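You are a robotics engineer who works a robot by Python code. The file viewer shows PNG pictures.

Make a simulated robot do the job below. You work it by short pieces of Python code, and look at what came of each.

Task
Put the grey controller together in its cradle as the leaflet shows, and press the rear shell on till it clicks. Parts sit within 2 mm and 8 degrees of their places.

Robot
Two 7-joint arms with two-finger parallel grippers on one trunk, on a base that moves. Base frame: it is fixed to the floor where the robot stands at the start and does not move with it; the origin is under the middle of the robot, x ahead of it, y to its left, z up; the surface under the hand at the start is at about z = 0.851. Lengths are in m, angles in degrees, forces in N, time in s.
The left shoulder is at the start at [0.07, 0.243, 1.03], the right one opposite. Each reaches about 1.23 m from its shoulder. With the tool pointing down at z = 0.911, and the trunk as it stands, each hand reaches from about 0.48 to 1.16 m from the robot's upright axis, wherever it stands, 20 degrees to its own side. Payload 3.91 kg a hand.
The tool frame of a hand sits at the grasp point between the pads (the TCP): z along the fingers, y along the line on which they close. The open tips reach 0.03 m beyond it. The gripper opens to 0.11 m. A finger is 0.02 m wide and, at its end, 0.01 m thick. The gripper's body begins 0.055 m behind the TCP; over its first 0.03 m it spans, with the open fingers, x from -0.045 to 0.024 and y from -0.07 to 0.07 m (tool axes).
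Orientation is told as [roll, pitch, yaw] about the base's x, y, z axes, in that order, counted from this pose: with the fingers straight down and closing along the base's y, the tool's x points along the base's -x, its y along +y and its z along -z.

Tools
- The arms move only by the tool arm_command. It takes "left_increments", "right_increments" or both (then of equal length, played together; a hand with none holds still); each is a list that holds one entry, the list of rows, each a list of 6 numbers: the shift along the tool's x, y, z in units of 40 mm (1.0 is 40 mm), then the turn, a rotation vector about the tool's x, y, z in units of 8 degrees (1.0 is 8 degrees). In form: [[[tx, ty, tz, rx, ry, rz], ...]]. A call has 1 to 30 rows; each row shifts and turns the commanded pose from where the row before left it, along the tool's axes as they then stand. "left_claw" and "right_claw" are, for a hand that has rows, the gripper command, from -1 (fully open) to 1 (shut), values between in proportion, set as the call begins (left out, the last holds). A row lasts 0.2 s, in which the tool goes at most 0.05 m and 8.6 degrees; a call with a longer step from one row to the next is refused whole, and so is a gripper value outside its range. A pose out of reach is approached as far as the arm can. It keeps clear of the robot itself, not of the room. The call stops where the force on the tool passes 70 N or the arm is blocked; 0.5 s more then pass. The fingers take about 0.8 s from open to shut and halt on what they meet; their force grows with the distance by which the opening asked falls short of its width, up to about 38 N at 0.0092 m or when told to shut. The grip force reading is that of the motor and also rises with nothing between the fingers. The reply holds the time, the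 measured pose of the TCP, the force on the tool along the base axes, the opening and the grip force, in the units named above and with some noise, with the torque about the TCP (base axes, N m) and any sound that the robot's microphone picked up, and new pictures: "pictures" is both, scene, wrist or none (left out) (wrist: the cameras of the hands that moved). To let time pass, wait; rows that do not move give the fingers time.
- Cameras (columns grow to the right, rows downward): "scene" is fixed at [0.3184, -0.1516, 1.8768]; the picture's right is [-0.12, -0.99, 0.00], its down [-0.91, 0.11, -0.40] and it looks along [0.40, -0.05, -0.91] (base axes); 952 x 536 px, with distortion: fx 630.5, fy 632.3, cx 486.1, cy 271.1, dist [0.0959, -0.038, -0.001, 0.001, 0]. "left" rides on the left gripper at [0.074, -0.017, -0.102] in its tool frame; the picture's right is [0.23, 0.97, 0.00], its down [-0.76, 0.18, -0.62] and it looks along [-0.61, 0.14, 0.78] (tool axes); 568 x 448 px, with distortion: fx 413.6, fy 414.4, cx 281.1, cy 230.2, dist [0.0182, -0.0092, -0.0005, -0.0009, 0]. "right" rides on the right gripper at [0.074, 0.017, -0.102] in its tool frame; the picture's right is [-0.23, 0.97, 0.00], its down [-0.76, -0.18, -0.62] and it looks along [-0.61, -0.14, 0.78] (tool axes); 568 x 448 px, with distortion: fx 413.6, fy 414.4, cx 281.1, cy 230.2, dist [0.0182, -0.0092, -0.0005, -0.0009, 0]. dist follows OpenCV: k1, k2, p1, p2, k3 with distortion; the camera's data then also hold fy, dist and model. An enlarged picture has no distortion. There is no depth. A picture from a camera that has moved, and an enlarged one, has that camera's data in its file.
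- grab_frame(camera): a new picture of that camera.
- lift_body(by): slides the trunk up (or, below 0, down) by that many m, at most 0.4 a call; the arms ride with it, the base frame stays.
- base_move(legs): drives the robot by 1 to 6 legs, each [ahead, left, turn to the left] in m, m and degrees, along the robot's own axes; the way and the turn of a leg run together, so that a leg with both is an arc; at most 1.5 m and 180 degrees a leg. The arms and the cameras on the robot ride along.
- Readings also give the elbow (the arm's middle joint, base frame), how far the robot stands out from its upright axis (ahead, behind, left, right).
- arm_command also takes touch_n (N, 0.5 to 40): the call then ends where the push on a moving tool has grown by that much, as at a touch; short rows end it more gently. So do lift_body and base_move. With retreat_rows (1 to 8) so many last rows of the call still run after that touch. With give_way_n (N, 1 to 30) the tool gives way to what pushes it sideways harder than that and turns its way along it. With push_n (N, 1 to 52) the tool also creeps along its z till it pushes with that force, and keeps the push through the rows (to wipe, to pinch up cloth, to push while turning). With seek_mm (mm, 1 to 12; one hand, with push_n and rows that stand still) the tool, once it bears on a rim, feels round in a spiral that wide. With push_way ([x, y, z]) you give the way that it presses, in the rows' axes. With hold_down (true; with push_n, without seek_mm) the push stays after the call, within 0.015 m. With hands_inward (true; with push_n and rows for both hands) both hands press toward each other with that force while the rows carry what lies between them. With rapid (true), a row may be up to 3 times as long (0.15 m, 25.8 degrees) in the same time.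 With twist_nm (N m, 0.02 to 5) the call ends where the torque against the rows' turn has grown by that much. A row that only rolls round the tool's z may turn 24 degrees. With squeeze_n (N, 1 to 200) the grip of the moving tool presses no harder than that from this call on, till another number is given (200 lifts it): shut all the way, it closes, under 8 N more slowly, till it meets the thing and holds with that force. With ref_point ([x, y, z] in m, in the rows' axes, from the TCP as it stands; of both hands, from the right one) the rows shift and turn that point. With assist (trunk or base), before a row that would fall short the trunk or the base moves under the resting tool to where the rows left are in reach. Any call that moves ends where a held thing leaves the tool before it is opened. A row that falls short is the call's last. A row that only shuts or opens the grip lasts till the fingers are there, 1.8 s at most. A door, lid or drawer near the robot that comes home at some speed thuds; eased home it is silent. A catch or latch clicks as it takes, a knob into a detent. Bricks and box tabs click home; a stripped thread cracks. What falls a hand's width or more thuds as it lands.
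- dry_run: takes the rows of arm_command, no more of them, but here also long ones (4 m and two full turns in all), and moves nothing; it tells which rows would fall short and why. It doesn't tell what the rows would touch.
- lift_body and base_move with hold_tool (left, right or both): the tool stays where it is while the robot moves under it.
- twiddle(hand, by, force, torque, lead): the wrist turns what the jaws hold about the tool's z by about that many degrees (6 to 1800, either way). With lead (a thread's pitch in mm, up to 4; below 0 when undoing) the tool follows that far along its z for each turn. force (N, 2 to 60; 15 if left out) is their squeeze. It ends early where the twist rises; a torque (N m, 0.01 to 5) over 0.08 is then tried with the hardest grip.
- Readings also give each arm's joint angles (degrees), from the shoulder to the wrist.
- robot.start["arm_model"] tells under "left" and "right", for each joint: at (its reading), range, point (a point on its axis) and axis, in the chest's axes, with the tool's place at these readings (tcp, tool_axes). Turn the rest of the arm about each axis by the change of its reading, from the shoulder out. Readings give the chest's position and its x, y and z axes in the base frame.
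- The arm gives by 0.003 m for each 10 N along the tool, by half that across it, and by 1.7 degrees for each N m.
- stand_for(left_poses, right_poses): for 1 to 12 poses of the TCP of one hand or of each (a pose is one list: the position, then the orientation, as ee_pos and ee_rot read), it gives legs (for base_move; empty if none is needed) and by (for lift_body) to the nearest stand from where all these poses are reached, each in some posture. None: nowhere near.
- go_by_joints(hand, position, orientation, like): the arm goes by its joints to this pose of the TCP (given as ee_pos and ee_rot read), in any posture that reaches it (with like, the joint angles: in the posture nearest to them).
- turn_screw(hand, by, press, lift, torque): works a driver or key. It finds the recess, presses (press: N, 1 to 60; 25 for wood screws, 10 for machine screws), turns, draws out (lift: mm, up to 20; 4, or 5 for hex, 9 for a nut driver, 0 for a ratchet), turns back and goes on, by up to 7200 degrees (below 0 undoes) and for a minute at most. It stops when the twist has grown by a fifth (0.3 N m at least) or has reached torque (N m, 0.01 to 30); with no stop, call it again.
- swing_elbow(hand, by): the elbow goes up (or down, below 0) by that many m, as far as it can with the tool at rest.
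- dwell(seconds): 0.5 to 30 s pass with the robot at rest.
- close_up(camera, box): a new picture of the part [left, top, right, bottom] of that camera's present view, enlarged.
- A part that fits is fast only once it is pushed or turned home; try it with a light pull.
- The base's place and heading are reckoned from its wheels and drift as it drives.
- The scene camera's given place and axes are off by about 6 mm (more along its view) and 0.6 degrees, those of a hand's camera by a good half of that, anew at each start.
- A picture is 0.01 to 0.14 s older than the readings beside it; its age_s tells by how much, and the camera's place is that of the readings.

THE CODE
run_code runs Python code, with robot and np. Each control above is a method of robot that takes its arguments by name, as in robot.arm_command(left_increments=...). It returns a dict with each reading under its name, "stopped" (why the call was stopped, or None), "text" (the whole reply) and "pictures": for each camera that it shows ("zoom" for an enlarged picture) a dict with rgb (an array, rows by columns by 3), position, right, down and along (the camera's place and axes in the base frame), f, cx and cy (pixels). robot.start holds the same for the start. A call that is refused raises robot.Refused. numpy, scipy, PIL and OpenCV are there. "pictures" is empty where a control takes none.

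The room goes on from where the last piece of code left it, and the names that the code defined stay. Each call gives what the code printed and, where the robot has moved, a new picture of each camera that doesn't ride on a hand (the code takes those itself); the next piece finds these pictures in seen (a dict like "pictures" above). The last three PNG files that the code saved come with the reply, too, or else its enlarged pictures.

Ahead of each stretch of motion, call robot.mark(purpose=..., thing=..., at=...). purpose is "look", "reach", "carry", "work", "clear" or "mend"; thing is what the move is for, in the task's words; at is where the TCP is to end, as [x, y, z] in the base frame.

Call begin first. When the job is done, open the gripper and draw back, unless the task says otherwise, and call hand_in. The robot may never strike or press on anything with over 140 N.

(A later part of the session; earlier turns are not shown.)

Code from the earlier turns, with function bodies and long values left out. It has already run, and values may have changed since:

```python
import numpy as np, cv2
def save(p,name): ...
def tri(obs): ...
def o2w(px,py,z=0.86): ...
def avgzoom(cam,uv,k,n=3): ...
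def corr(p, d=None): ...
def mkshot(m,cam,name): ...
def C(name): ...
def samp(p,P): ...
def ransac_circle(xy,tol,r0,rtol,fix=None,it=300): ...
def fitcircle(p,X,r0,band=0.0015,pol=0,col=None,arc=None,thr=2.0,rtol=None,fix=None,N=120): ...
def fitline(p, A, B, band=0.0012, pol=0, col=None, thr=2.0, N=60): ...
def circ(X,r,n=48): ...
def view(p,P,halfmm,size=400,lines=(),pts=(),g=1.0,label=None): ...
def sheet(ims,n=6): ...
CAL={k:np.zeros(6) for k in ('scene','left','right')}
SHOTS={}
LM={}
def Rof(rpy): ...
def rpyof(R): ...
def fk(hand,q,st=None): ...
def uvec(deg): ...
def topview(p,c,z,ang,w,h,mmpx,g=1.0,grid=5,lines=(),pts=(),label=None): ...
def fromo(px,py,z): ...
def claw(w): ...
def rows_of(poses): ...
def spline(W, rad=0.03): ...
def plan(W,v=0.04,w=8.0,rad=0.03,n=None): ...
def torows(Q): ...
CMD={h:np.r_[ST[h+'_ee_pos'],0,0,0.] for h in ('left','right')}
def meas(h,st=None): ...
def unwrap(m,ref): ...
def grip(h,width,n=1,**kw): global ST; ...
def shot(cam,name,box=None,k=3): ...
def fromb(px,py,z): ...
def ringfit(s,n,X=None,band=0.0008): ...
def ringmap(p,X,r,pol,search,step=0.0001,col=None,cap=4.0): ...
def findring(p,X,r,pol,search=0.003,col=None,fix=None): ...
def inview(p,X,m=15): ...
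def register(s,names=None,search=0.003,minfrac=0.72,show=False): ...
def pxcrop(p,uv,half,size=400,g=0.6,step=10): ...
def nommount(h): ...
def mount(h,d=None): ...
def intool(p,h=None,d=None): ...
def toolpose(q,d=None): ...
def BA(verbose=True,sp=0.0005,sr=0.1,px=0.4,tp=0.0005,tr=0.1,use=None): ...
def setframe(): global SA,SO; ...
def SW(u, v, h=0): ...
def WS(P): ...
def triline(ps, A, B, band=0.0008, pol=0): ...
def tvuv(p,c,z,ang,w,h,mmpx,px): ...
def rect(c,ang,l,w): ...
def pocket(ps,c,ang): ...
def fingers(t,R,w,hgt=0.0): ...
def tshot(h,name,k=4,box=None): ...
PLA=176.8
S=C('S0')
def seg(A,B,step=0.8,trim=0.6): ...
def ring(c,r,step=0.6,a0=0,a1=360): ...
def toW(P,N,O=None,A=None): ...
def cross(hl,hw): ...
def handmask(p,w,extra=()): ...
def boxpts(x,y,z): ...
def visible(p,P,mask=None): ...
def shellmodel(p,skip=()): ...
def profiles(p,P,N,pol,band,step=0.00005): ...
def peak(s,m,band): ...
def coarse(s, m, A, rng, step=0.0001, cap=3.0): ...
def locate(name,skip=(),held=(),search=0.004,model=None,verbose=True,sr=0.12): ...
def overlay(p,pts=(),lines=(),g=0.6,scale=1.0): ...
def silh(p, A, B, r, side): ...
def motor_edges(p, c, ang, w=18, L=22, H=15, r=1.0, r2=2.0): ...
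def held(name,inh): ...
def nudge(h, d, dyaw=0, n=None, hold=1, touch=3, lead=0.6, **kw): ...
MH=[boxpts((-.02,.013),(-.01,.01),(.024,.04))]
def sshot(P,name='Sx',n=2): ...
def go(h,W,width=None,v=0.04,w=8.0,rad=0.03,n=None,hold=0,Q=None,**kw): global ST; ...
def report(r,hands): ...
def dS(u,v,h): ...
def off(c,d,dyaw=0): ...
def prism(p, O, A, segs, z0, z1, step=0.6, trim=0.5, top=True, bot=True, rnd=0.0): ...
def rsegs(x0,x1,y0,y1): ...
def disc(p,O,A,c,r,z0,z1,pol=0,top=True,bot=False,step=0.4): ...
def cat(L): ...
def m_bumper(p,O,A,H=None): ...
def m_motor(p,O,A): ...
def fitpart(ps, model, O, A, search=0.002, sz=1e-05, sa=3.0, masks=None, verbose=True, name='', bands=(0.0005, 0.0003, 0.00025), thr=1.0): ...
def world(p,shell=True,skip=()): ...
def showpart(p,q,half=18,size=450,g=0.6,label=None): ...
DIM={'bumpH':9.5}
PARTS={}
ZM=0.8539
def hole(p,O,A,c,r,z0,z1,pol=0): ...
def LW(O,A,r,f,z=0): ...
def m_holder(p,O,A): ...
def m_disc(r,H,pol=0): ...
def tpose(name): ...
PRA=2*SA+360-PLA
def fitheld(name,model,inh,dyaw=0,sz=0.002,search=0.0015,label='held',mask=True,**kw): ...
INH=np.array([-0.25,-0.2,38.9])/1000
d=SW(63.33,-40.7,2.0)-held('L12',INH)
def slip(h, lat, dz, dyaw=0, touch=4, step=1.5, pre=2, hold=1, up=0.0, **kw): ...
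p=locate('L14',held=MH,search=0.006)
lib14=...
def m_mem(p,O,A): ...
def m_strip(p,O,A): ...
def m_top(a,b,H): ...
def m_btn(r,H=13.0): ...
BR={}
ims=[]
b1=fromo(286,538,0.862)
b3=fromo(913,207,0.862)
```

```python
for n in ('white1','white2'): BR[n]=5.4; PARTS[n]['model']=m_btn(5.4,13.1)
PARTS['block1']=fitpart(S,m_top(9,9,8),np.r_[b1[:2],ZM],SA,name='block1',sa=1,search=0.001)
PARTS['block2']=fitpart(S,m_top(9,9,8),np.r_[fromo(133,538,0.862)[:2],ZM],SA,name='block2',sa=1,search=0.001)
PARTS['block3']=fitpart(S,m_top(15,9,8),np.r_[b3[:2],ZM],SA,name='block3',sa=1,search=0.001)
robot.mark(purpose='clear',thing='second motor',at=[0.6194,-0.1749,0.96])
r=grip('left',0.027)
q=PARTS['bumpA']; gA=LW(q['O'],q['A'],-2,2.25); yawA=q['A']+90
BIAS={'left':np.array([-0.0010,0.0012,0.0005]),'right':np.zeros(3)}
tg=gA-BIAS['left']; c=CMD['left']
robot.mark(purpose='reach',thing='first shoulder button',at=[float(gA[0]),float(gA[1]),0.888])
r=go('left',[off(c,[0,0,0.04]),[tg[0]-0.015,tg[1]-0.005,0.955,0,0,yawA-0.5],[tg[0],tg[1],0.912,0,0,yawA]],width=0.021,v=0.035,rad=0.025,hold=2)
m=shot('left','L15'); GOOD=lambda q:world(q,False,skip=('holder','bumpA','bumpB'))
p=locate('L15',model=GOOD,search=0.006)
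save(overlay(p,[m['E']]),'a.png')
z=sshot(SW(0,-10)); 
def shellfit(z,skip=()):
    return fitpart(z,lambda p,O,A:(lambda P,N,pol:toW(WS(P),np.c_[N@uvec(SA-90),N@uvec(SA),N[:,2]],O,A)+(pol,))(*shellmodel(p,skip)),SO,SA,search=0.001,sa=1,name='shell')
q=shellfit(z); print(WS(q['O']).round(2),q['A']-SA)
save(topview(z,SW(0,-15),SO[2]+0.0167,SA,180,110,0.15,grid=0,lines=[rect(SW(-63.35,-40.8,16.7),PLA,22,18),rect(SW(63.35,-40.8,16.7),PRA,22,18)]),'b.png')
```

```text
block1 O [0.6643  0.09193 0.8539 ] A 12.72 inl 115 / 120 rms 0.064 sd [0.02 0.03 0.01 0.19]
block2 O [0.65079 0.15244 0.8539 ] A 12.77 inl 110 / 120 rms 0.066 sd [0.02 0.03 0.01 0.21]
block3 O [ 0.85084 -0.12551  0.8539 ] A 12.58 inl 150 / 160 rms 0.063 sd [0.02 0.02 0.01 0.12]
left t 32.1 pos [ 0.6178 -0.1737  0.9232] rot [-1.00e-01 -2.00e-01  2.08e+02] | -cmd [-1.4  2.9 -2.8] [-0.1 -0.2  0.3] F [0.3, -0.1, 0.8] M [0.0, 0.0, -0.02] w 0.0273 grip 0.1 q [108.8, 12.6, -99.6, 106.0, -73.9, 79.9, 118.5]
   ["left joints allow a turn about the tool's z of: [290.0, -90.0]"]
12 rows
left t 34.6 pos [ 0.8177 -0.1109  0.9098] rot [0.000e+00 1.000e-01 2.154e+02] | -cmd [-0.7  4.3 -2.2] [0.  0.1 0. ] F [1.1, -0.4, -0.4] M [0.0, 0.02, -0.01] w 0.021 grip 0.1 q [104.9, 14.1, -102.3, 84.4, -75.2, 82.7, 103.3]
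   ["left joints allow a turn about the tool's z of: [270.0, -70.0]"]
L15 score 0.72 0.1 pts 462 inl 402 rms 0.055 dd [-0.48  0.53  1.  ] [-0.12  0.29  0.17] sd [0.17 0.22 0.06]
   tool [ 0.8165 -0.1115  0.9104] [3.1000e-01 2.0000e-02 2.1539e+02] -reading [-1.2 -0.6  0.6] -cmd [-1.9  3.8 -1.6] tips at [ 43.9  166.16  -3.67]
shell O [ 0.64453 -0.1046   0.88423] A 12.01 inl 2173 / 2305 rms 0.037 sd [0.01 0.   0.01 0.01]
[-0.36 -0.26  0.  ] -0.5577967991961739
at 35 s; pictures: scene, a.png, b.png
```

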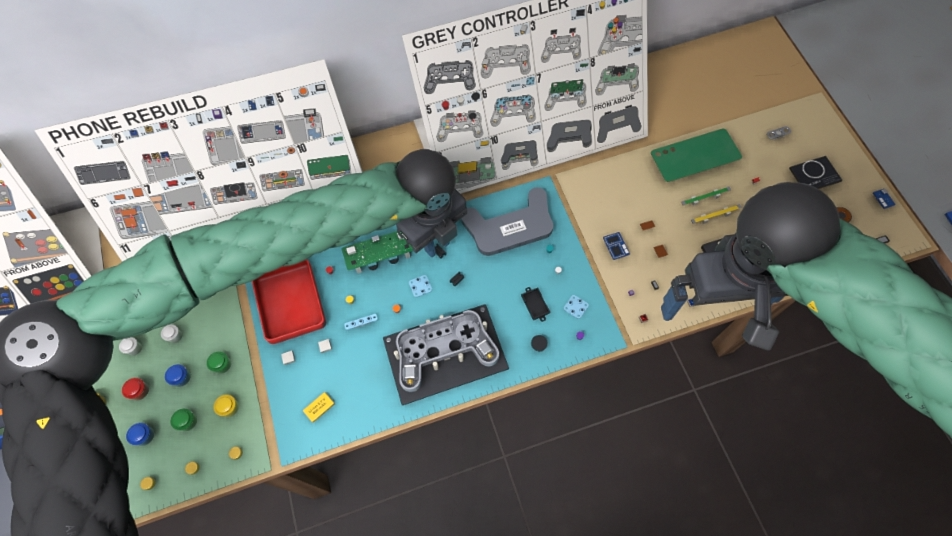

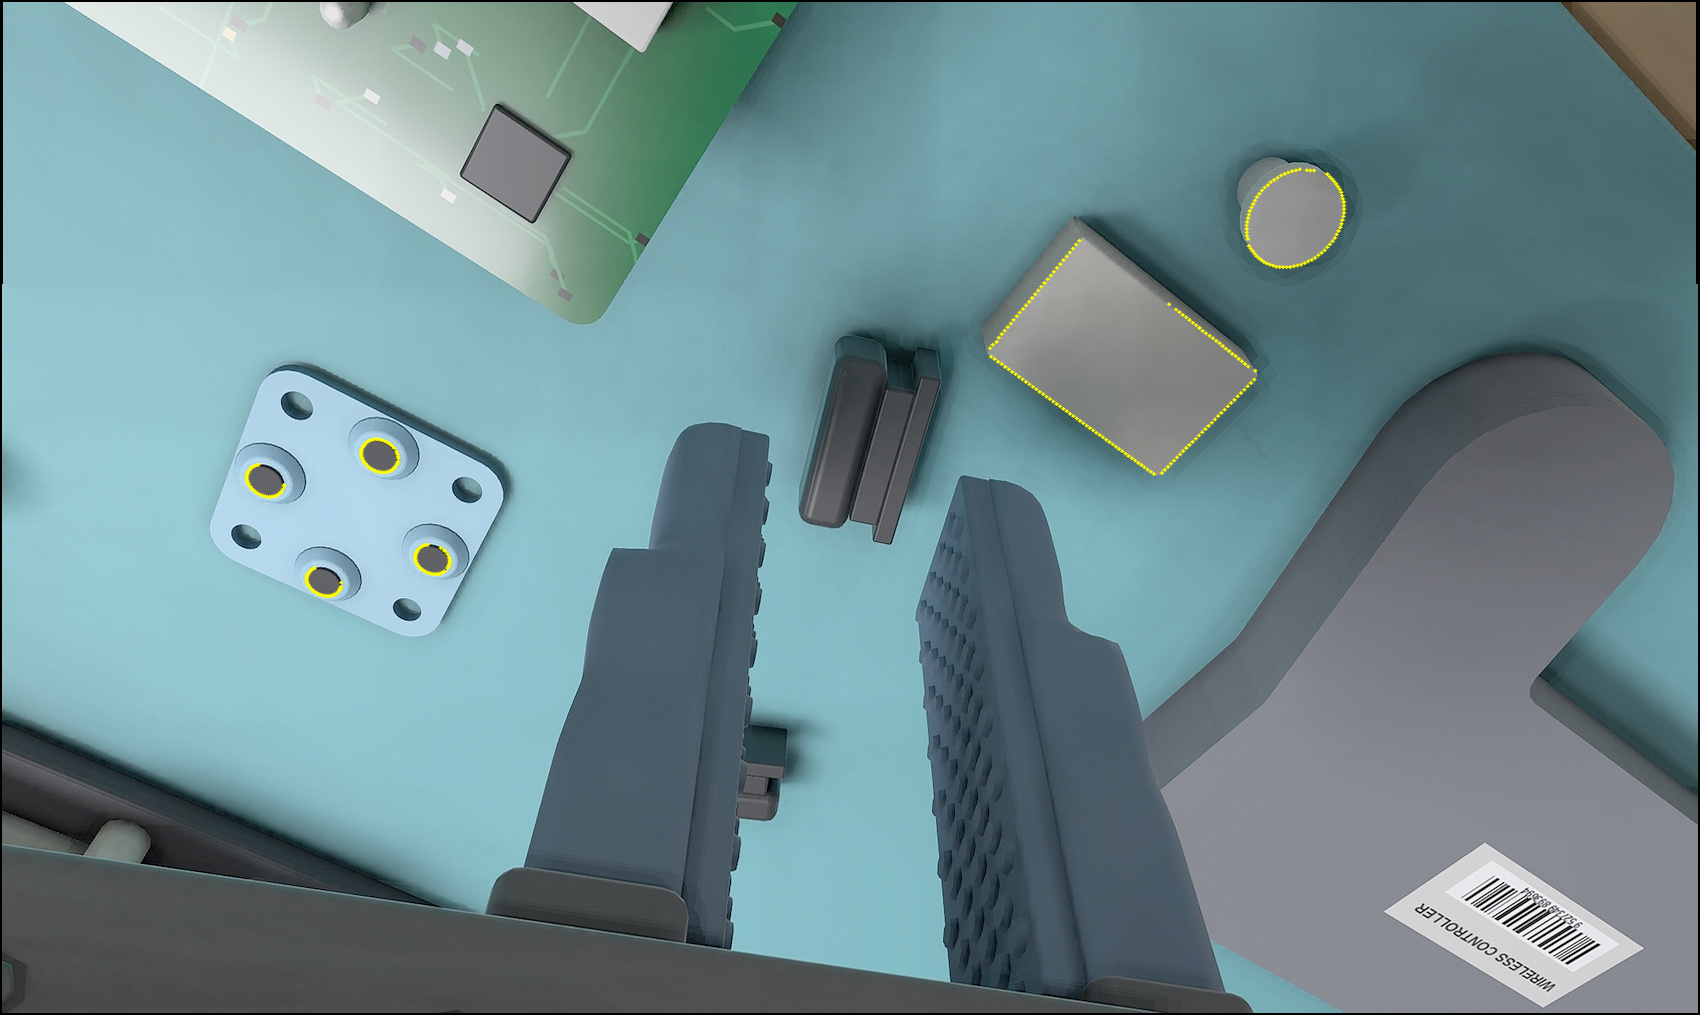

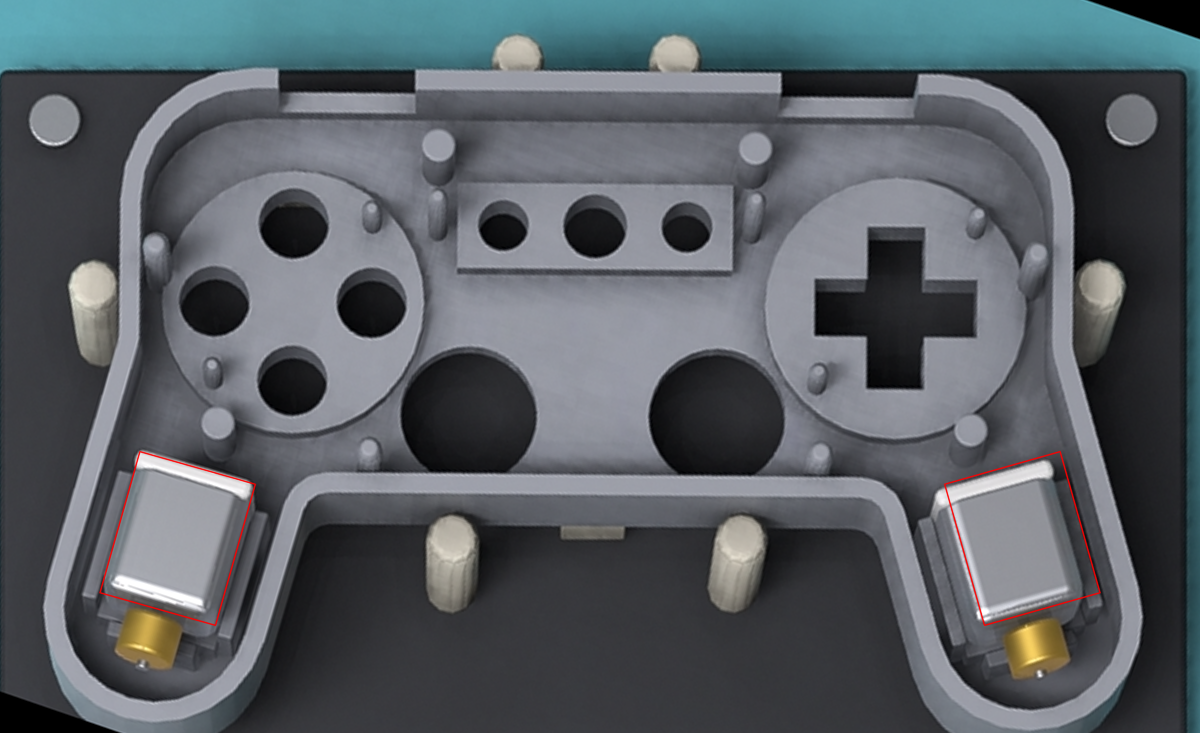

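```python
SO=q['O'].copy(); SA=q['A']
p=C('L15'); qa=PARTS['bumpA']
O,A=qa['O'],qa['A']
z15=corr(mkshot(avgzoom('left',(290,145),6),'left','L15z'),CAL['left']+SHOTS['L15']['dd'])
save(np.hstack([topview(pp,O,ZM+0.0095,A,36,30,0.05,g=0.5,grid=2) for pp in (S,z15)]),'a.png')
for nm,a,b,zz in (('flange back top',(-11,-4.5),(11,-4.5),9.5),('flange far end top',(-12.5,-2.3),(-12.5,-4.2),9.5),('neck far end top',(-10,1.5),(-10,-1.5),9.5),('flange near end top',(12.5,-4.2),(12.5,-2.3),9.5),('neck near top',(10,-1.5),(10,1.5),9.5),('flange near end bottom',(12.5,-4.2),(12.5,-2.3),0)):
    print(nm,triline([S,z15],LW(O,A,*a,zz),LW(O,A,*b,zz),0.0006,0))
```

```text
flange back top (array([0.07486107, 0.22189807]), [(np.float64(0.02), np.float64(-0.04), np.float64(1.0)), (np.float64(0.03), np.float64(-0.53), np.float64(0.93))])
flange far end top (array([-0.03953238, -0.01616709]), [(np.float64(-0.05), np.float64(3.59), np.float64(0.77))])
neck far end top (array([-0.15562985,  0.24845997]), [(np.float64(-0.05), np.float64(1.57), np.float64(1.0)), (np.float64(-0.3), np.float64(0.39), np.float64(1.0))])
flange near end top (array([ 0.36645767, -0.0619474 ]), [(np.float64(0.39), np.float64(0.2), np.float64(1.0)), (np.float64(0.34), np.float64(0.46), np.float64(0.88))])
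neck near top (array([ 0.33189001, -0.05623608]), [(np.float64(0.36), np.float64(2.8), np.float64(0.75)), (np.float64(0.31), np.float64(0.17), np.float64(0.65))])
flange near end bottom (array([0.01072784, 1.09683271]), [(np.float64(-0.46), np.float64(-3.46), np.float64(0.33)), (np.float64(0.44), np.float64(9.01), np.float64(0.52))])
at 35 s; pictures: a.png
```

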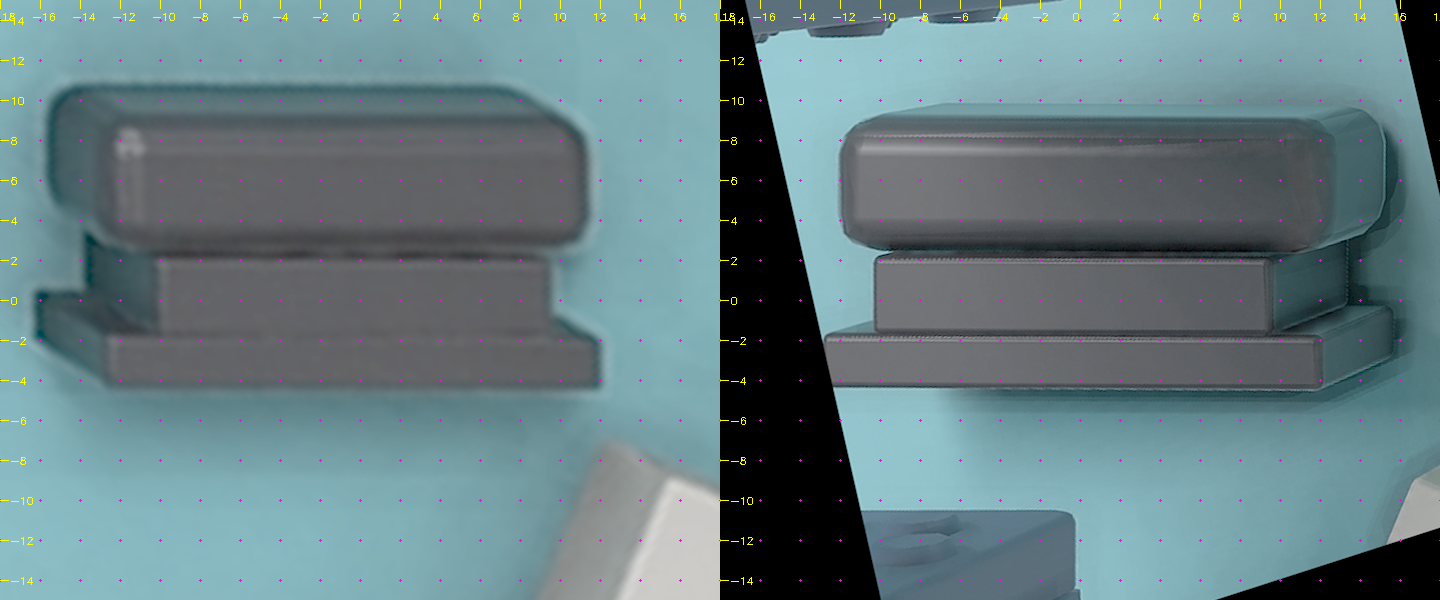

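```python
lib15=r'''
def m_bumper(p,O,A,H=9.5):
    a=12.42;n=9.95;f=-4.65
    L=prism(p,O,A,[((-a,f),(a,f)),((a,f),(a,-2)),((-a,-2),(-a,f))],0,H,0.15,0.15,rnd=0.25)
    L+=prism(p,O,A,[((n,-2),(n,2)),((-n,2),(-n,-2))],0,H,0.15,0.2,rnd=0.25)
    L+=prism(p,O,A,[((12,2),(12,8.9)),((12,8.9),(-12,8.9)),((-12,8.9),(-12,2))],0,H,0.3,0.2,rnd=1.8)
    return cat(L)
def fshot(h,name,k=3): return shot(h,name,[0,0,568,340],k)
'''
open('lib14.py','w').write(lib15); exec(lib15)
PARTS['bumpA']=fitpart([S,z15],m_bumper,LW(O,A,-0.3,0.3),A,search=0.0005,sa=1,name='bumpA',sz=0.001)
qb=PARTS['bumpB']; PARTS['bumpB']=fitpart([S,C('L1')],m_bumper,qb['O'],qb['A'],search=0.0006,sa=1,name='bumpB',sz=0.001)
q=PARTS['bumpA']; im=[showpart(S,q),showpart(z15,q),showpart(S,PARTS['bumpB'])]
t,R,yaw=tpose('L15'); tg=LW(q['O'],q['A'],-2,2.1); tg[2]=ZM+0.004+0.0298
r=nudge('left',tg-t,q['A']+90-yaw,touch=4,n=6)
m=fshot('left','L16'); p=locate('L16',model=GOOD,search=0.005)
t,R,yaw=tpose('L16'); q2=fitpart(p,m_bumper,q['O'],q['A'],masks=[handmask(m,r['left_width'])],search=0.001,name='now'); print(R.T@(q2['O']-t)*1e3,yaw-q2['A'])
im.append(showpart(p,q2)); save(np.hstack(im),'a.png')
```

```text
bumpA O [ 0.82007 -0.11471  0.85425] A 125.12 inl 509 / 730 rms 0.043 sd [0.01 0.01 0.03 0.06]
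bumpB O [ 0.76235 -0.13915  0.85426] A -140.36 inl 440 / 721 rms 0.043 sd [0.03 0.01 0.03 0.07]
7 rows
left t 36.2 pos [ 0.8194 -0.1144  0.8863] rot [  0.    0.  215.4] | -cmd [ 0.2  3.5 -3. ] [0.  0.  0.3] F [-0.2, 0.5, 1.0] M [0.0, -0.02, -0.03] w 0.021 grip 0.1 q [103.6, 13.8, -103.0, 84.3, -76.2, 81.6, 103.5]
   ["left joints allow a turn about the tool's z of: [270.0, -70.0]"]
L16 score 0.41 0.11 pts 473 inl 362 rms 0.043 dd [-0.66  1.85  1.99] [-0.22  0.12  0.13] sd [0.14 0.18 0.05]
   tool [ 0.8177 -0.1147  0.8879] [ 1.3000e-01 -1.1000e-01  2.1536e+02] -reading [-1.7 -0.3  1.6] -cmd [-1.5  3.2 -1.4] tips at [ 46.   167.21 -26.12]
now O [ 0.82002 -0.11471  0.85425] A 124.8 inl 291 / 361 rms 0.036 sd [0.01 0.01 0.01 0.08]
[ 1.98796109  1.29048451 33.6542983 ] 90.55993855598437
at 36 s; pictures: scene, a.png
```

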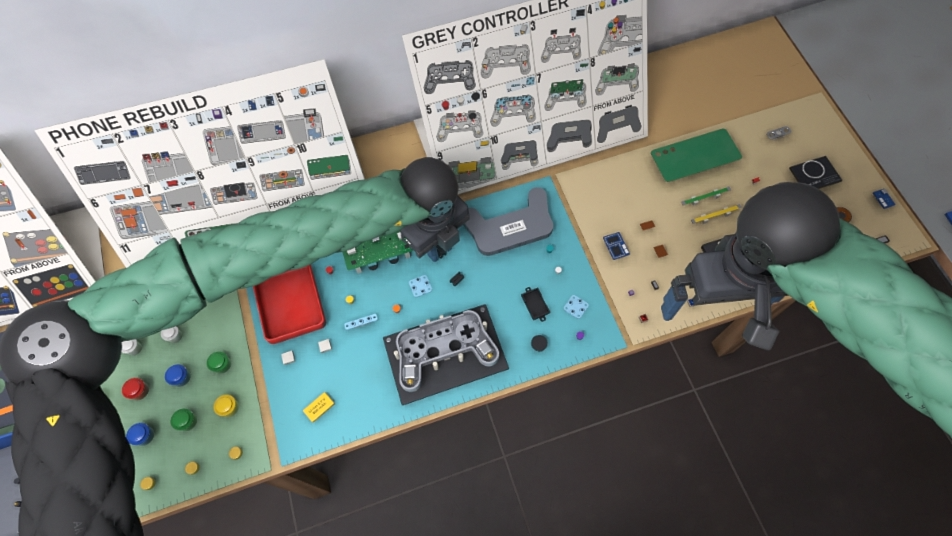

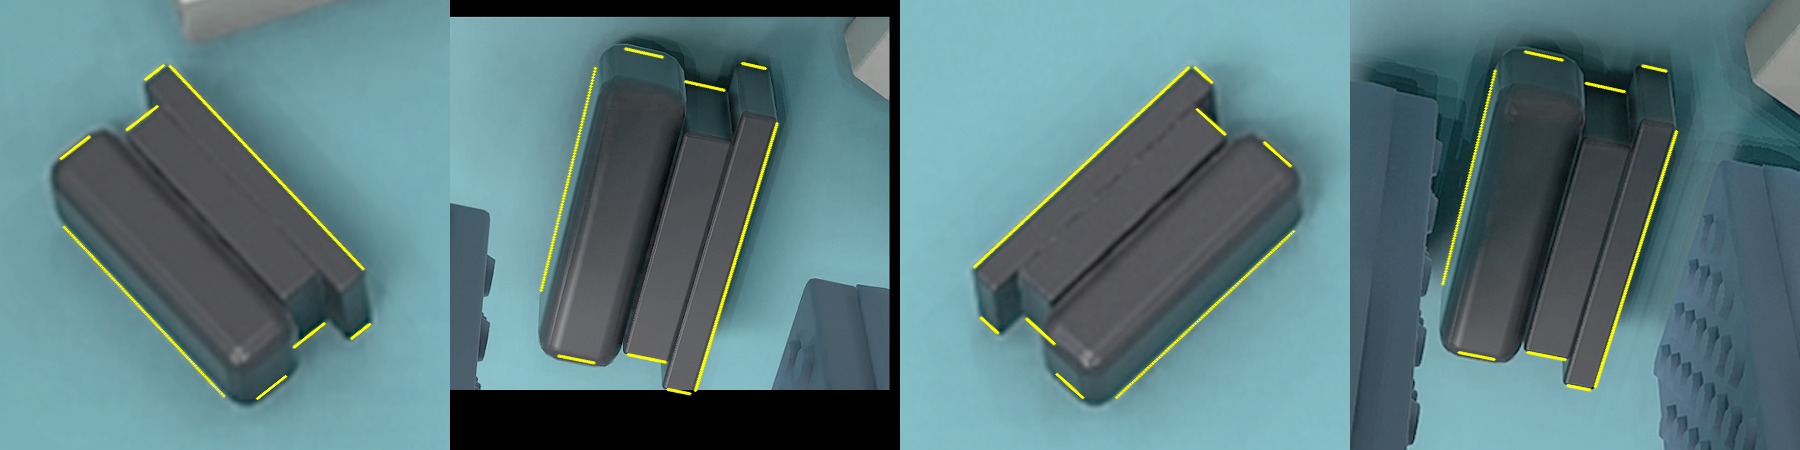

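```python
lib15=lib15.replace('H=9.5','H=9.8').replace('((12,2),(12,8.9)),((12,8.9),(-12,8.9)),((-12,8.9),(-12,2))','((a,2),(a,8.9)),((a,8.9),(-a,8.9)),((-a,8.9),(-a,2))'); exec(lib15)
for n in ('bumpA','bumpB'): PARTS[n]['O'][2]=ZM; PARTS[n]['model']=m_bumper
r=grip('left',0.0,squeeze_n=15)
m=fshot('left','L17'); p=locate('L17',model=GOOD,search=0.005)
t,R,yaw=tpose('L17'); dep=(t[2]-ZM)*1e3
q=fitheld('L17',m_bumper,(2,2.1,dep),-90,sz=1e-5); fitheld('L17',m_bumper,(2,2.1,dep),-90,sz=0.002)
INHB=q['inh'].copy(); PARTS.pop('bumpA')
def toolfor(O,A,inh,dyaw):
    y=A-dyaw; return np.r_[np.array(O)-Rof([0,0,y])@np.array(inh)/1000,0,0,y]
def bias(name):
    t,R,yaw=tpose(name); return t-SHOTS[name]['cmd'][:3]
T=toolfor(SW(-38,30.5,19),SA,INHB,-90); T[:3]-=bias('L17')+[0.0005,-0.0005,0.0005]; c=CMD['left']
robot.mark(purpose='carry',thing='first shoulder button to the left notch',at=[float(T[0]),float(T[1]),0.918])
r=go('left',[off(c,[0,0,0.05],-8),[0.745,-0.085,0.965,0,0,155],off(T,[0,0,0.014],4),T],w=8.0,v=0.03,hold=2)
BH=[boxpts((-.012,.016),(-.008,.008),(.023,.035))]
m=shot('left','L18',[90,0,500,260],k=4); p=locate('L18',held=BH,search=0.006)
q=fitheld('L18',m_bumper,INHB,-90,sz=1e-5); fitheld('L18',m_bumper,INHB,-90,sz=0.002)
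save(overlay(p,[m['E'],q['E']]),'a.png')
```

```text
left t 37.5 pos [ 0.8206 -0.1136  0.8881] rot [  0.   -0.3 215.4] | -cmd [ 1.4  4.3 -1.2] [ 0.  -0.3  0.3] F [0.2, -0.4, -0.3] M [-0.03, 0.01, -0.02] w 0.0128 grip 12.2 q [103.5, 13.8, -102.8, 84.1, -75.9, 81.7, 103.3]
   ["left joints allow a turn about the tool's z of: [270.0, -70.0]"]
L17 score 0.44 0.1 pts 472 inl 363 rms 0.043 dd [-0.32  2.03  2.19] [-0.21  0.12  0.07] sd [0.14 0.18 0.05]
   tool [ 0.8184 -0.1147  0.8882] [ 1.1000e-01 -4.7000e-01  2.1535e+02] -reading [-2.2 -1.1  0.1] -cmd [-0.8  3.3 -1.1] tips at [ 46.16 167.76 -25.79]
held O [ 0.8204  -0.11569  0.85389] A 124.66 inl 116 / 122 rms 0.044 sd [0.02 0.03 0.01 0.15]
   in hand [ 1.33  1.95 34.34] -90.68  shell [ 47.44 169.72 -30.34] 112.65
held O [ 0.82049 -0.11558  0.85412] A 124.65 inl 112 / 121 rms 0.036 sd [0.07 0.06 0.13 0.23]
   in hand [ 1.46  1.9  34.11] -90.7  shell [ 47.35 169.82 -30.11] 112.64
19 rows
left t 41.5 pos [ 0.6687 -0.0582  0.9373] rot [1.000e-01 0.000e+00 1.024e+02] | -cmd [ 0.3  3.9 -0.9] [0.1 0.  0.4] F [0.3, 0.1, -0.6] M [0.0, -0.01, 0.0] w 0.0127 grip 15.1 q [102.1, 25.0, -92.6, 108.6, -79.1, 88.6, 5.7]
   ["left joints allow a turn about the tool's z of: [170.0, -170.0]"]
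L18 score 0.36 0.14 pts 1023 inl 884 rms 0.058 dd [ 3.11  1.34 -0.18] [-0.14 -0.04  0.04] sd [0.12 0.12 0.07]
   tool [ 0.6669 -0.059   0.9383] [ 1.0000e-02 -8.0000e-02  1.0233e+02] -reading [-1.8 -0.8  1. ] -cmd [-1.5  3.2  0.1] tips at [-40.01  31.36  24.29]
held O [ 0.66504 -0.06064  0.90398] A 12.96 inl 98 / 120 rms 0.04 sd [0.06 0.02 0.01 0.26]
   in hand [ 1.28  2.16 34.34] -89.37  shell [-38.73  29.21  19.75] 0.95
held O [ 0.66497 -0.06041  0.9035 ] A 12.84 inl 113 / 120 rms 0.047 sd [0.06 0.08 0.15 0.25]
   in hand [ 1.04  2.18 34.82] -89.49  shell [-38.97  29.18  19.27] 0.83
at 42 s; pictures: scene, a.png
```

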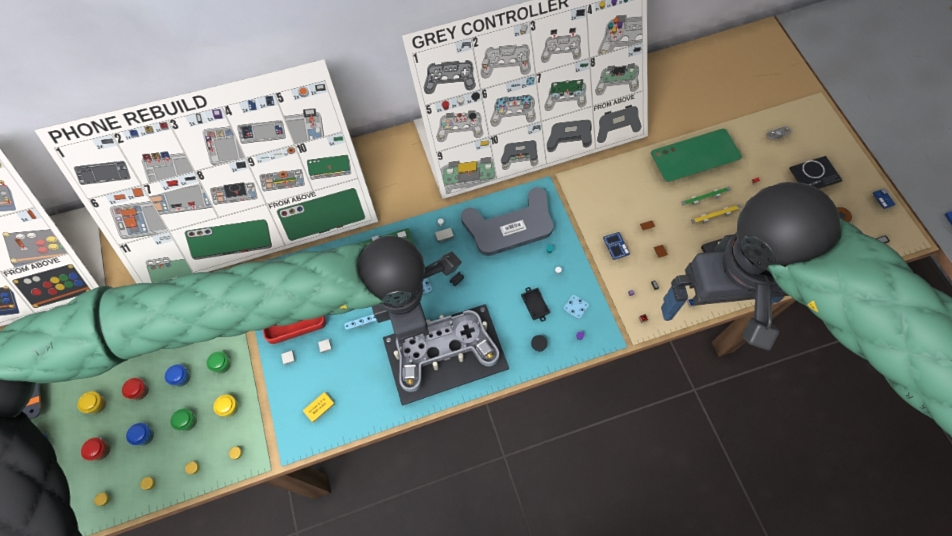

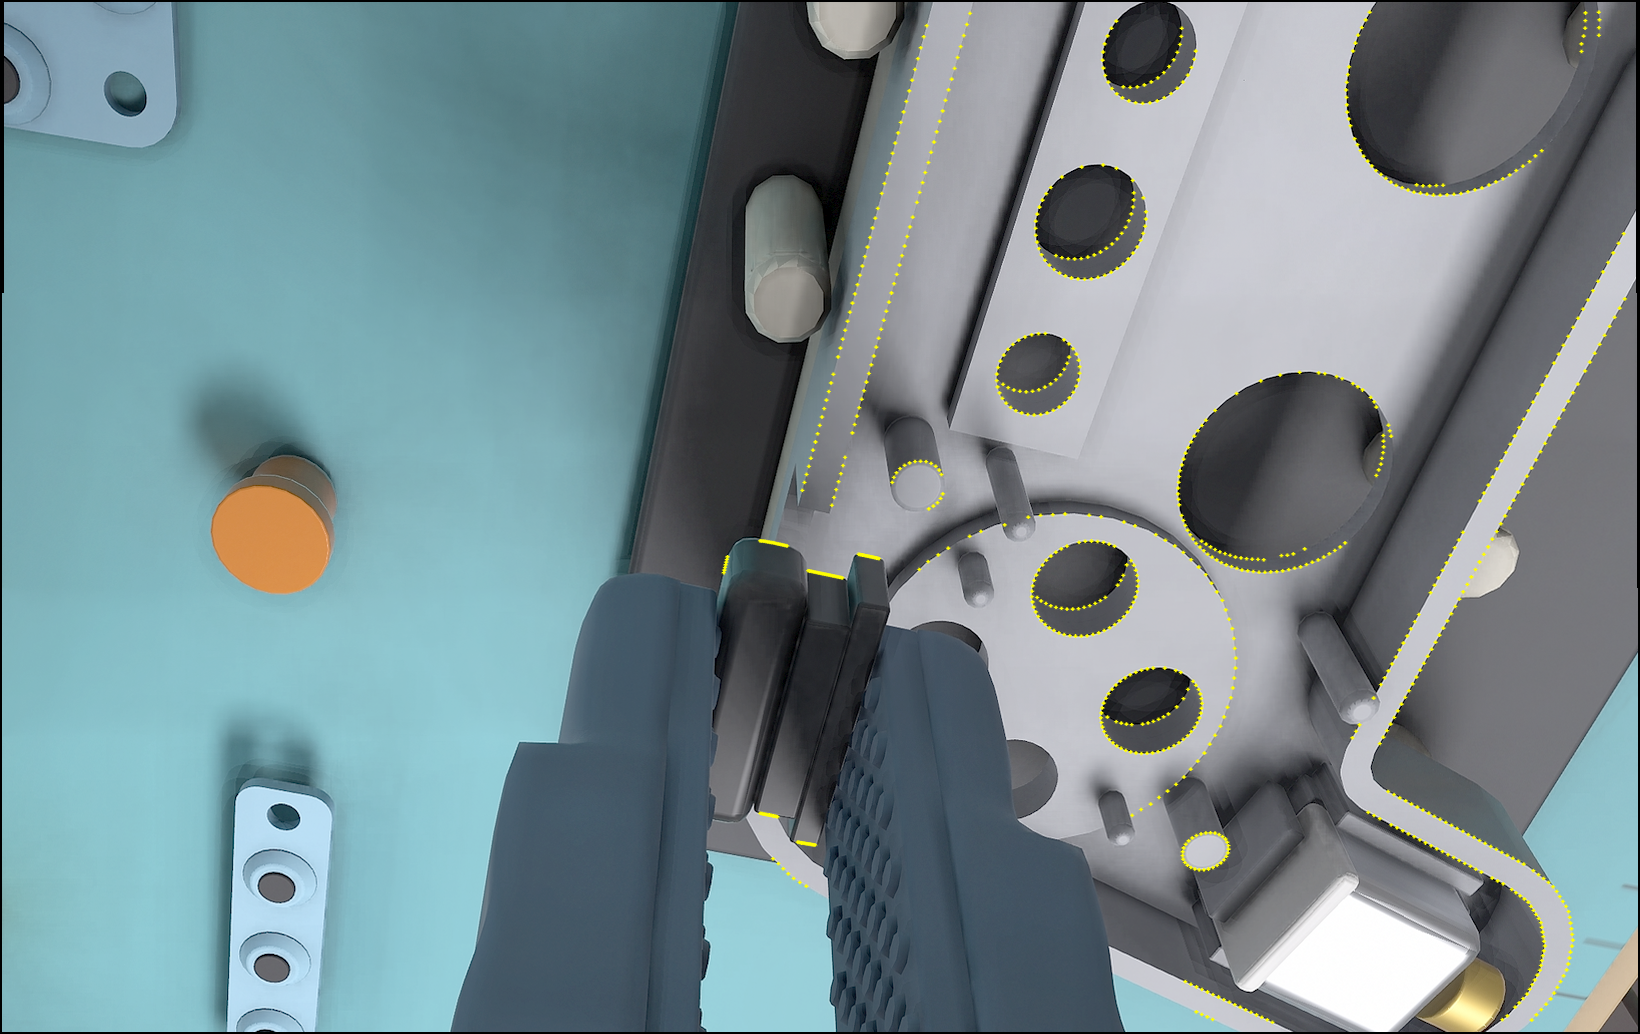

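```python
INHB=np.array([1.3,1.95,34.34])
def bump_lines(O,A):
    return [np.array([LW(O,A,a,b,9.8) for a,b in ((-12.42,-4.65),(12.42,-4.65),(12.42,-2),(9.95,-2),(9.95,2),(-9.95,2),(-9.95,-2),(-12.42,-2),(-12.42,-4.65))]),np.array([LW(O,A,9.95,2,0),LW(O,A,9.95,-2,0)]),np.array([LW(O,A,-9.95,2,0),LW(O,A,-9.95,-2,0)])]
def notch_lines(s):
    return [(np.array([SW(s*a,b,10) for a,b in ((20,32),(27.5,32),(27.5,29),(20,29))]),(0,255,0)),(np.array([SW(s*a,b,10) for a,b in ((52,32),(48.5,32),(48.5,29),(52,29))]),(0,255,0))]
t,R,yaw=tpose('L18'); O=held('L18',INHB/1000); print(WS(O),yaw-90-SA)
im0=view(C('L18'),O+[0,0,.003],20,700,lines=bump_lines(O,yaw-90)+notch_lines(-1),g=0.5)
d=SW(-38,30.5,12)-O; print(d*1e3)
r=nudge('left',d,SA+90-yaw-0.2,n=4,lead=0.5,hold=2)
m=shot('left','L19',[90,0,500,260],k=4); p=locate('L19',held=BH,search=0.006)
t,R,yaw=tpose('L19'); O=held('L19',INHB/1000); print(WS(O),yaw-90-SA)
save(np.hstack([im0,view(p,O+[0,0,.003],20,700,lines=bump_lines(O,yaw-90)+notch_lines(-1),g=0.5)]),'a.png')
```

```text
[-38.70967951  29.4147535   19.74986284] 0.3196531516986081
[ 1.20915546 -0.46834608 -7.74986284]
6 rows
left t 42.9 pos [ 0.6692 -0.0597  0.9288] rot [  0.2   0.  102.2] | -cmd [-0.4  2.9 -1.6] [0.2 0.  0.7] F [0.2, 0.1, 0.2] M [0.02, 0.04, -0.04] w 0.0127 grip 14.6 q [101.6, 24.8, -93.0, 108.5, -79.6, 88.2, 5.3]
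   ["left joints allow a turn about the tool's z of: [170.0, -170.0]"]
L19 score 0.49 0.14 pts 987 inl 871 rms 0.061 dd [ 2.92 -0.7   0.31] [-0.06 -0.17  0.04] sd [0.11 0.13 0.07]
   tool [ 0.6679 -0.0605  0.9297] [  0.12  -0.12 101.85] -reading [-1.3 -0.8  0.9] -cmd [-1.7  2.1 -0.7] tips at [-38.3   31.94  15.72]
[-37.01680029  29.97613503  11.18327044] -0.15879291737628343
at 43 s; pictures: scene, a.png
```

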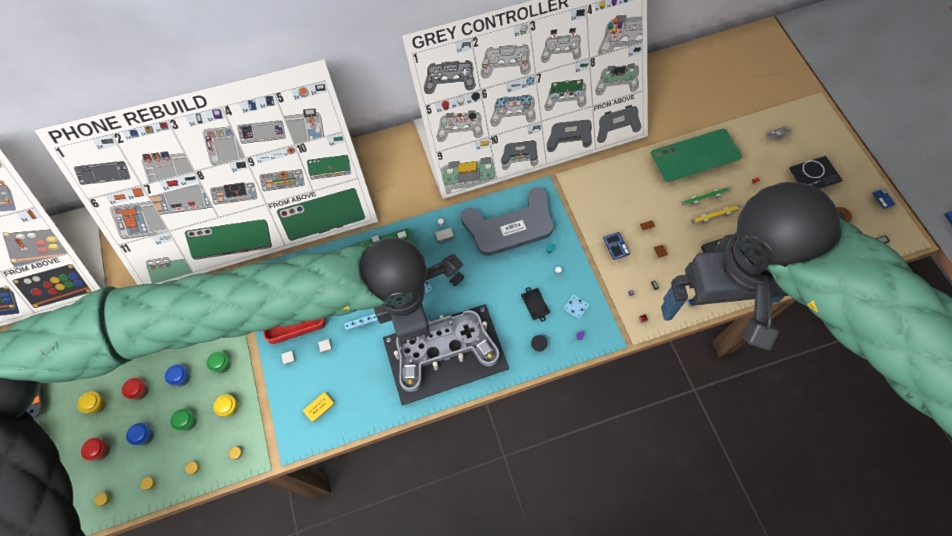

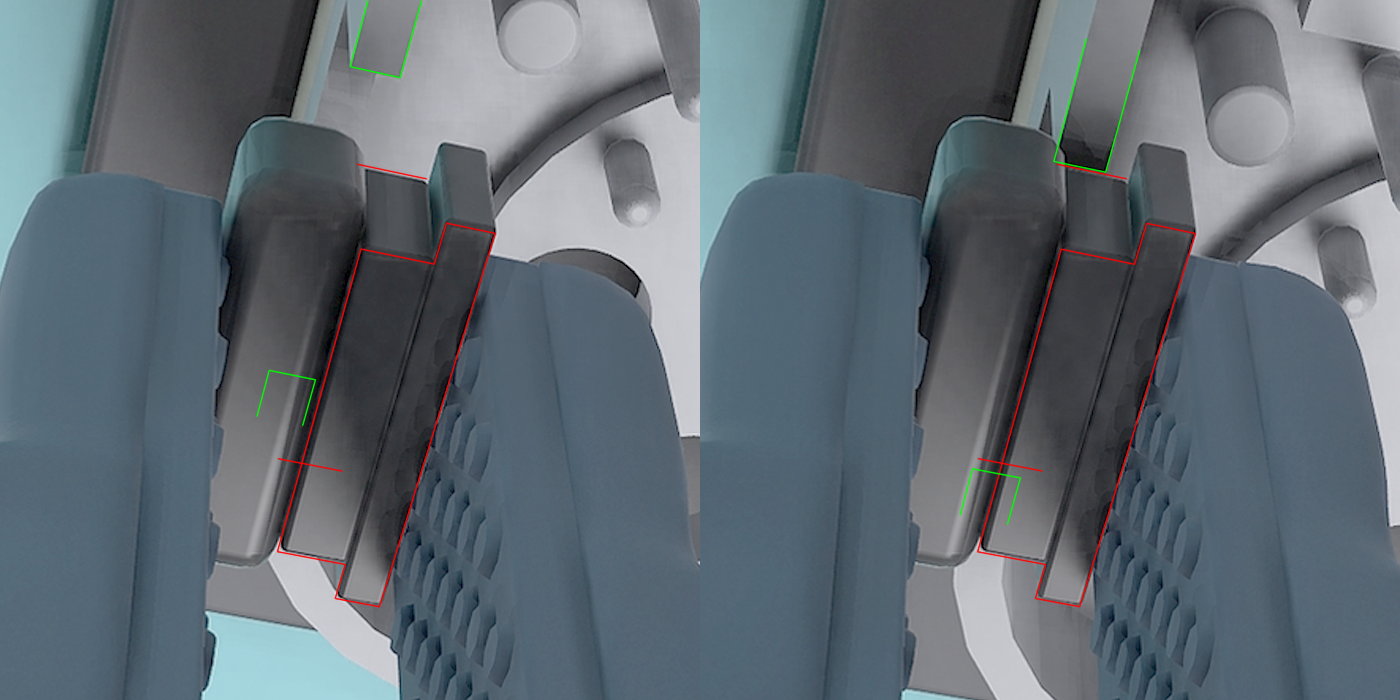

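```python
robot.mark(purpose='carry',thing='first shoulder button into the left notch',at=[0.668,-0.0595,0.9185])
r=grip('left',0.0,n=4)
m=shot('left','L20',[90,0,500,260],k=4); p=locate('L20',held=BH,search=0.006)
t,R,yaw=tpose('L20'); O=held('L20',INHB/1000); print(WS(O),yaw-90-SA)
```

```text
left t 43.8 pos [ 0.6692 -0.0596  0.9288] rot [  0.2   0.  102.2] | -cmd [-0.4  3.  -1.6] [0.2 0.  0.7] F [0.6, -0.4, -0.2] M [-0.03, 0.0, -0.01] w 0.0127 grip 15.1 q [101.6, 24.8, -93.0, 108.6, -79.6, 88.3, 5.3]
   ["left joints allow a turn about the tool's z of: [170.0, -170.0]"]
L20 score 0.49 0.14 pts 977 inl 847 rms 0.059 dd [ 2.93 -0.69  0.29] [-0.06 -0.18  0.05] sd [0.11 0.14 0.07]
   tool [ 0.6679 -0.0604  0.9298] [  0.12  -0.13 101.84] -reading [-1.3 -0.8  1. ] -cmd [-1.7  2.2 -0.6] tips at [-38.41  31.97  15.76]
[-37.12333228  30.0096245   11.22046144] -0.16488247389953337
at 44 s; pictures: scene, 360_zoom.png, 361_zoom.png, 362_zoom.png
```

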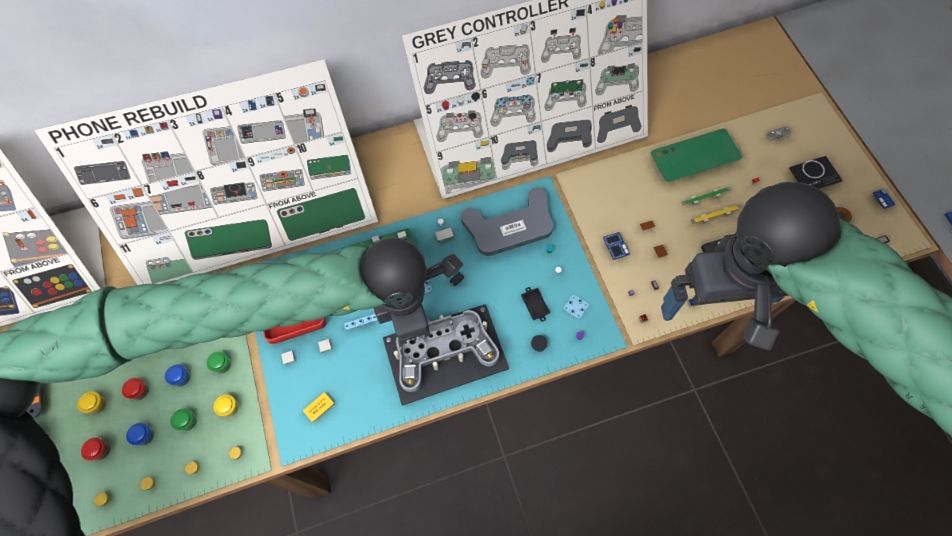

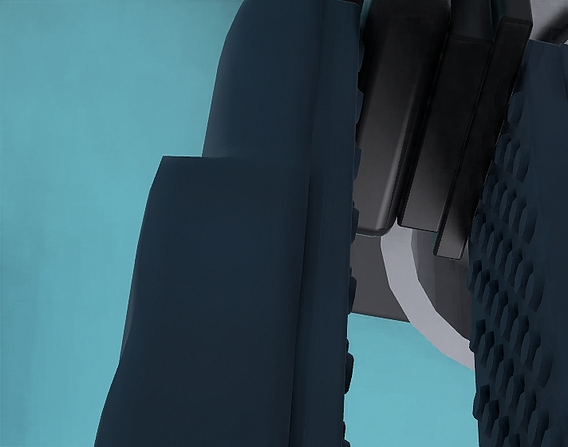

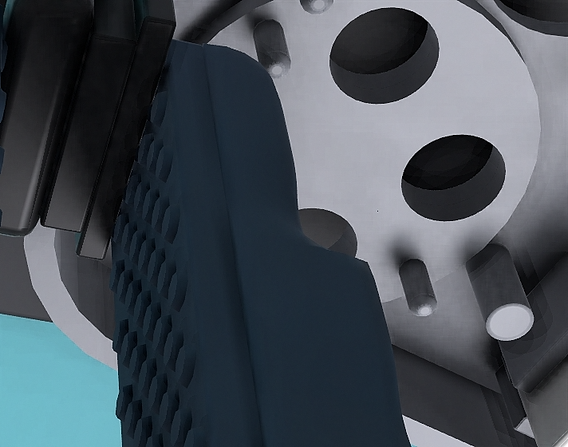

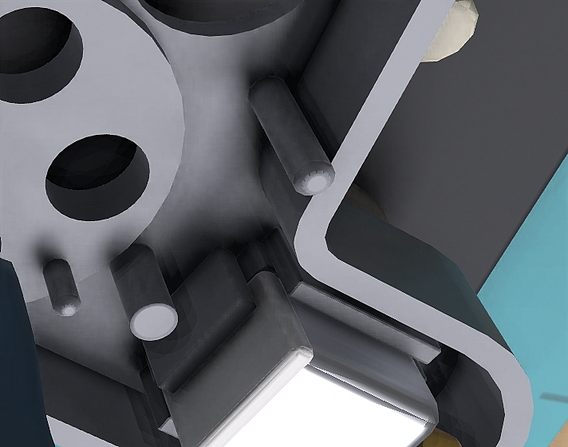

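```python
XL=[]
def look(h,name,inh,heldbox,box=None,skip=(),search=0.006,k=4):
    m=shot(h,name,box or ([90,0,500,230] if h=='left' else [68,0,478,230]),k=k); p=locate(name,held=heldbox,search=search,skip=skip)
    t,R,yaw=tpose(name); O=held(name,np.array(inh)/1000); print('   part at',WS(O).round(2),'yaw-SA',round(yaw-SA,2))
    XL.append((name,m['cmd'].copy(),np.r_[t,rpyof(R)],np.array(m['st'][h+'_joint angles']))); return O,yaw
def tiny(h,d,dyaw=0,n=2,hold=2,touch=3):
    c=CMD[h].copy(); return go(h,None,Q=[off(c,np.array(d)/1000*(i+1)/n,dyaw*(i+1)/n) for i in range(n)],hold=hold,touch_n=touch)
print((SW(-38,30.5,11.2)-O)*1e3)
r=tiny('left',(0.3,0.35,0))
O2,yaw=look('left','L21',INHB,BH); print((O2-O)*1e3)
save(view(C('L21'),O2+[0,0,.003],20,600,lines=bump_lines(O2,yaw-90)+notch_lines(-1),g=0.5),'a.png')
```

```text
[ 0.29723954  0.9595119  -0.02046144]
4 rows
left t 44.8 pos [ 0.6696 -0.0592  0.9288] rot [  0.2   0.  102.2] | -cmd [-0.3  3.  -1.6] [0.2 0.  0.7] F [-0.5, -0.2, -0.2] M [-0.02, 0.02, 0.0] w 0.0127 grip 15.0 q [101.6, 24.8, -93.0, 108.5, -79.6, 88.3, 5.3]
   ["left joints allow a turn about the tool's z of: [170.0, -170.0]"]
L21 score 0.49 0.13 pts 891 inl 765 rms 0.059 dd [ 2.88 -0.6   0.35] [-0.01 -0.16  0.03] sd [0.12 0.14 0.07]
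   tool [ 0.6682 -0.06    0.9298] [ 1.1000e-01 -8.0000e-02  1.0187e+02] -reading [-1.4 -0.8  1. ] -cmd [-1.7  2.2 -0.6] tips at [-38.73  32.37  15.8 ]
   part at [-37.45  30.4   11.26] yaw-SA 89.86
[0.31821759 0.39710925 0.04126775]
at 45 s; pictures: scene, a.png
```

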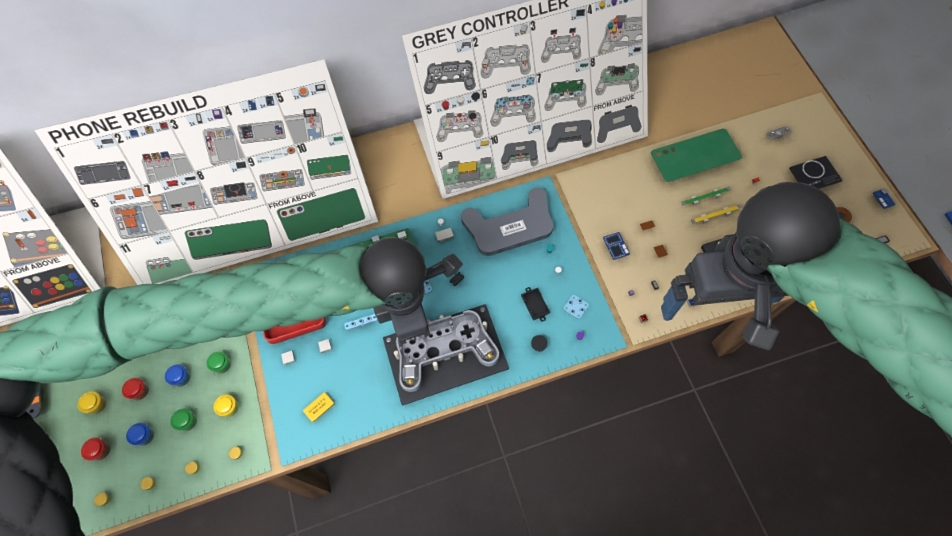

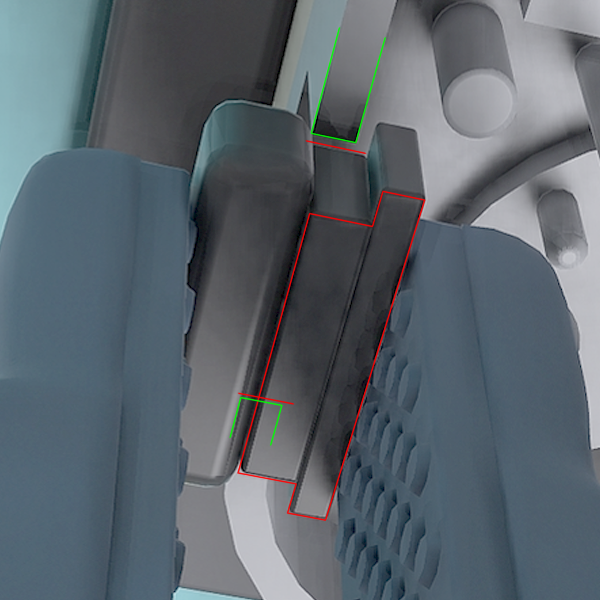

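```python
def insert(h,lat,z1,z2,touch=4,s1=0.5,s2=1.5,hold=1,dyaw=0,**kw):
    # lat: sideways correction (mm, base x y); z1 mm down in fine steps, then z2 mm more
    c=CMD[h].copy(); lat=np.r_[lat[0],lat[1],0]/1000; n0=int(np.ceil(np.linalg.norm(lat)/0.0003)) if np.linalg.norm(lat)>0.00004 else 0
    Q=[off(c,lat*(i+1)/n0,dyaw*(i+1)/n0) for i in range(n0)]; n1=int(np.ceil(z1/s1)); n2=int(np.ceil(z2/s2))
    Q+=[off(c,lat-[0,0,z1/1000*(i+1)/n1],dyaw) for i in range(n1)]+[off(c,lat-[0,0,(z1+z2*(i+1)/n2)/1000],dyaw) for i in range(n2)]
    return go(h,None,Q=Q,hold=hold,touch_n=touch,**kw)
r=insert('left',(SW(-38,30.5,0)-O2)*1e3,2.5,9.2)
O,yaw=look('left','L22',INHB,BH)
save(view(C('L22'),O+[0,0,.003],20,600,lines=bump_lines(O,yaw-90)+notch_lines(-1),g=0.5),'a.png')
```

```text
15 rows
left t 47.2 pos [ 0.6698 -0.0582  0.9267] rot [  0.2   0.  102.2] | -cmd [-0.1  3.5 -1.6] [0.2 0.  0.7] F [-1.1, -0.8, 0.5] M [0.02, 0.0, 0.01] w 0.0127 grip 14.8 q [101.4, 25.0, -93.0, 108.6, -79.8, 88.2, 5.2]
   ["left joints allow a turn about the tool's z of: [170.0, -170.0]", 'stopped in row 10 (left hand): the force on the tool changed by as much as was asked; the commanded pose now l']
L22 score 0.38 0.13 pts 866 inl 744 rms 0.059 dd [ 3.68 -0.22  0.1 ] [ 0.01 -0.02 -0.07] sd [0.12 0.15 0.07]
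   tool [ 0.6684 -0.0579  0.9278] [ 7.0000e-02 -4.0000e-02  1.0196e+02] -reading [-1.4  0.3  1.1] -cmd [-1.5  3.8 -0.5] tips at [-40.72  32.99  13.77]
   part at [-39.43  31.03   9.23] yaw-SA 89.95
at 47 s; pictures: scene, a.png
```

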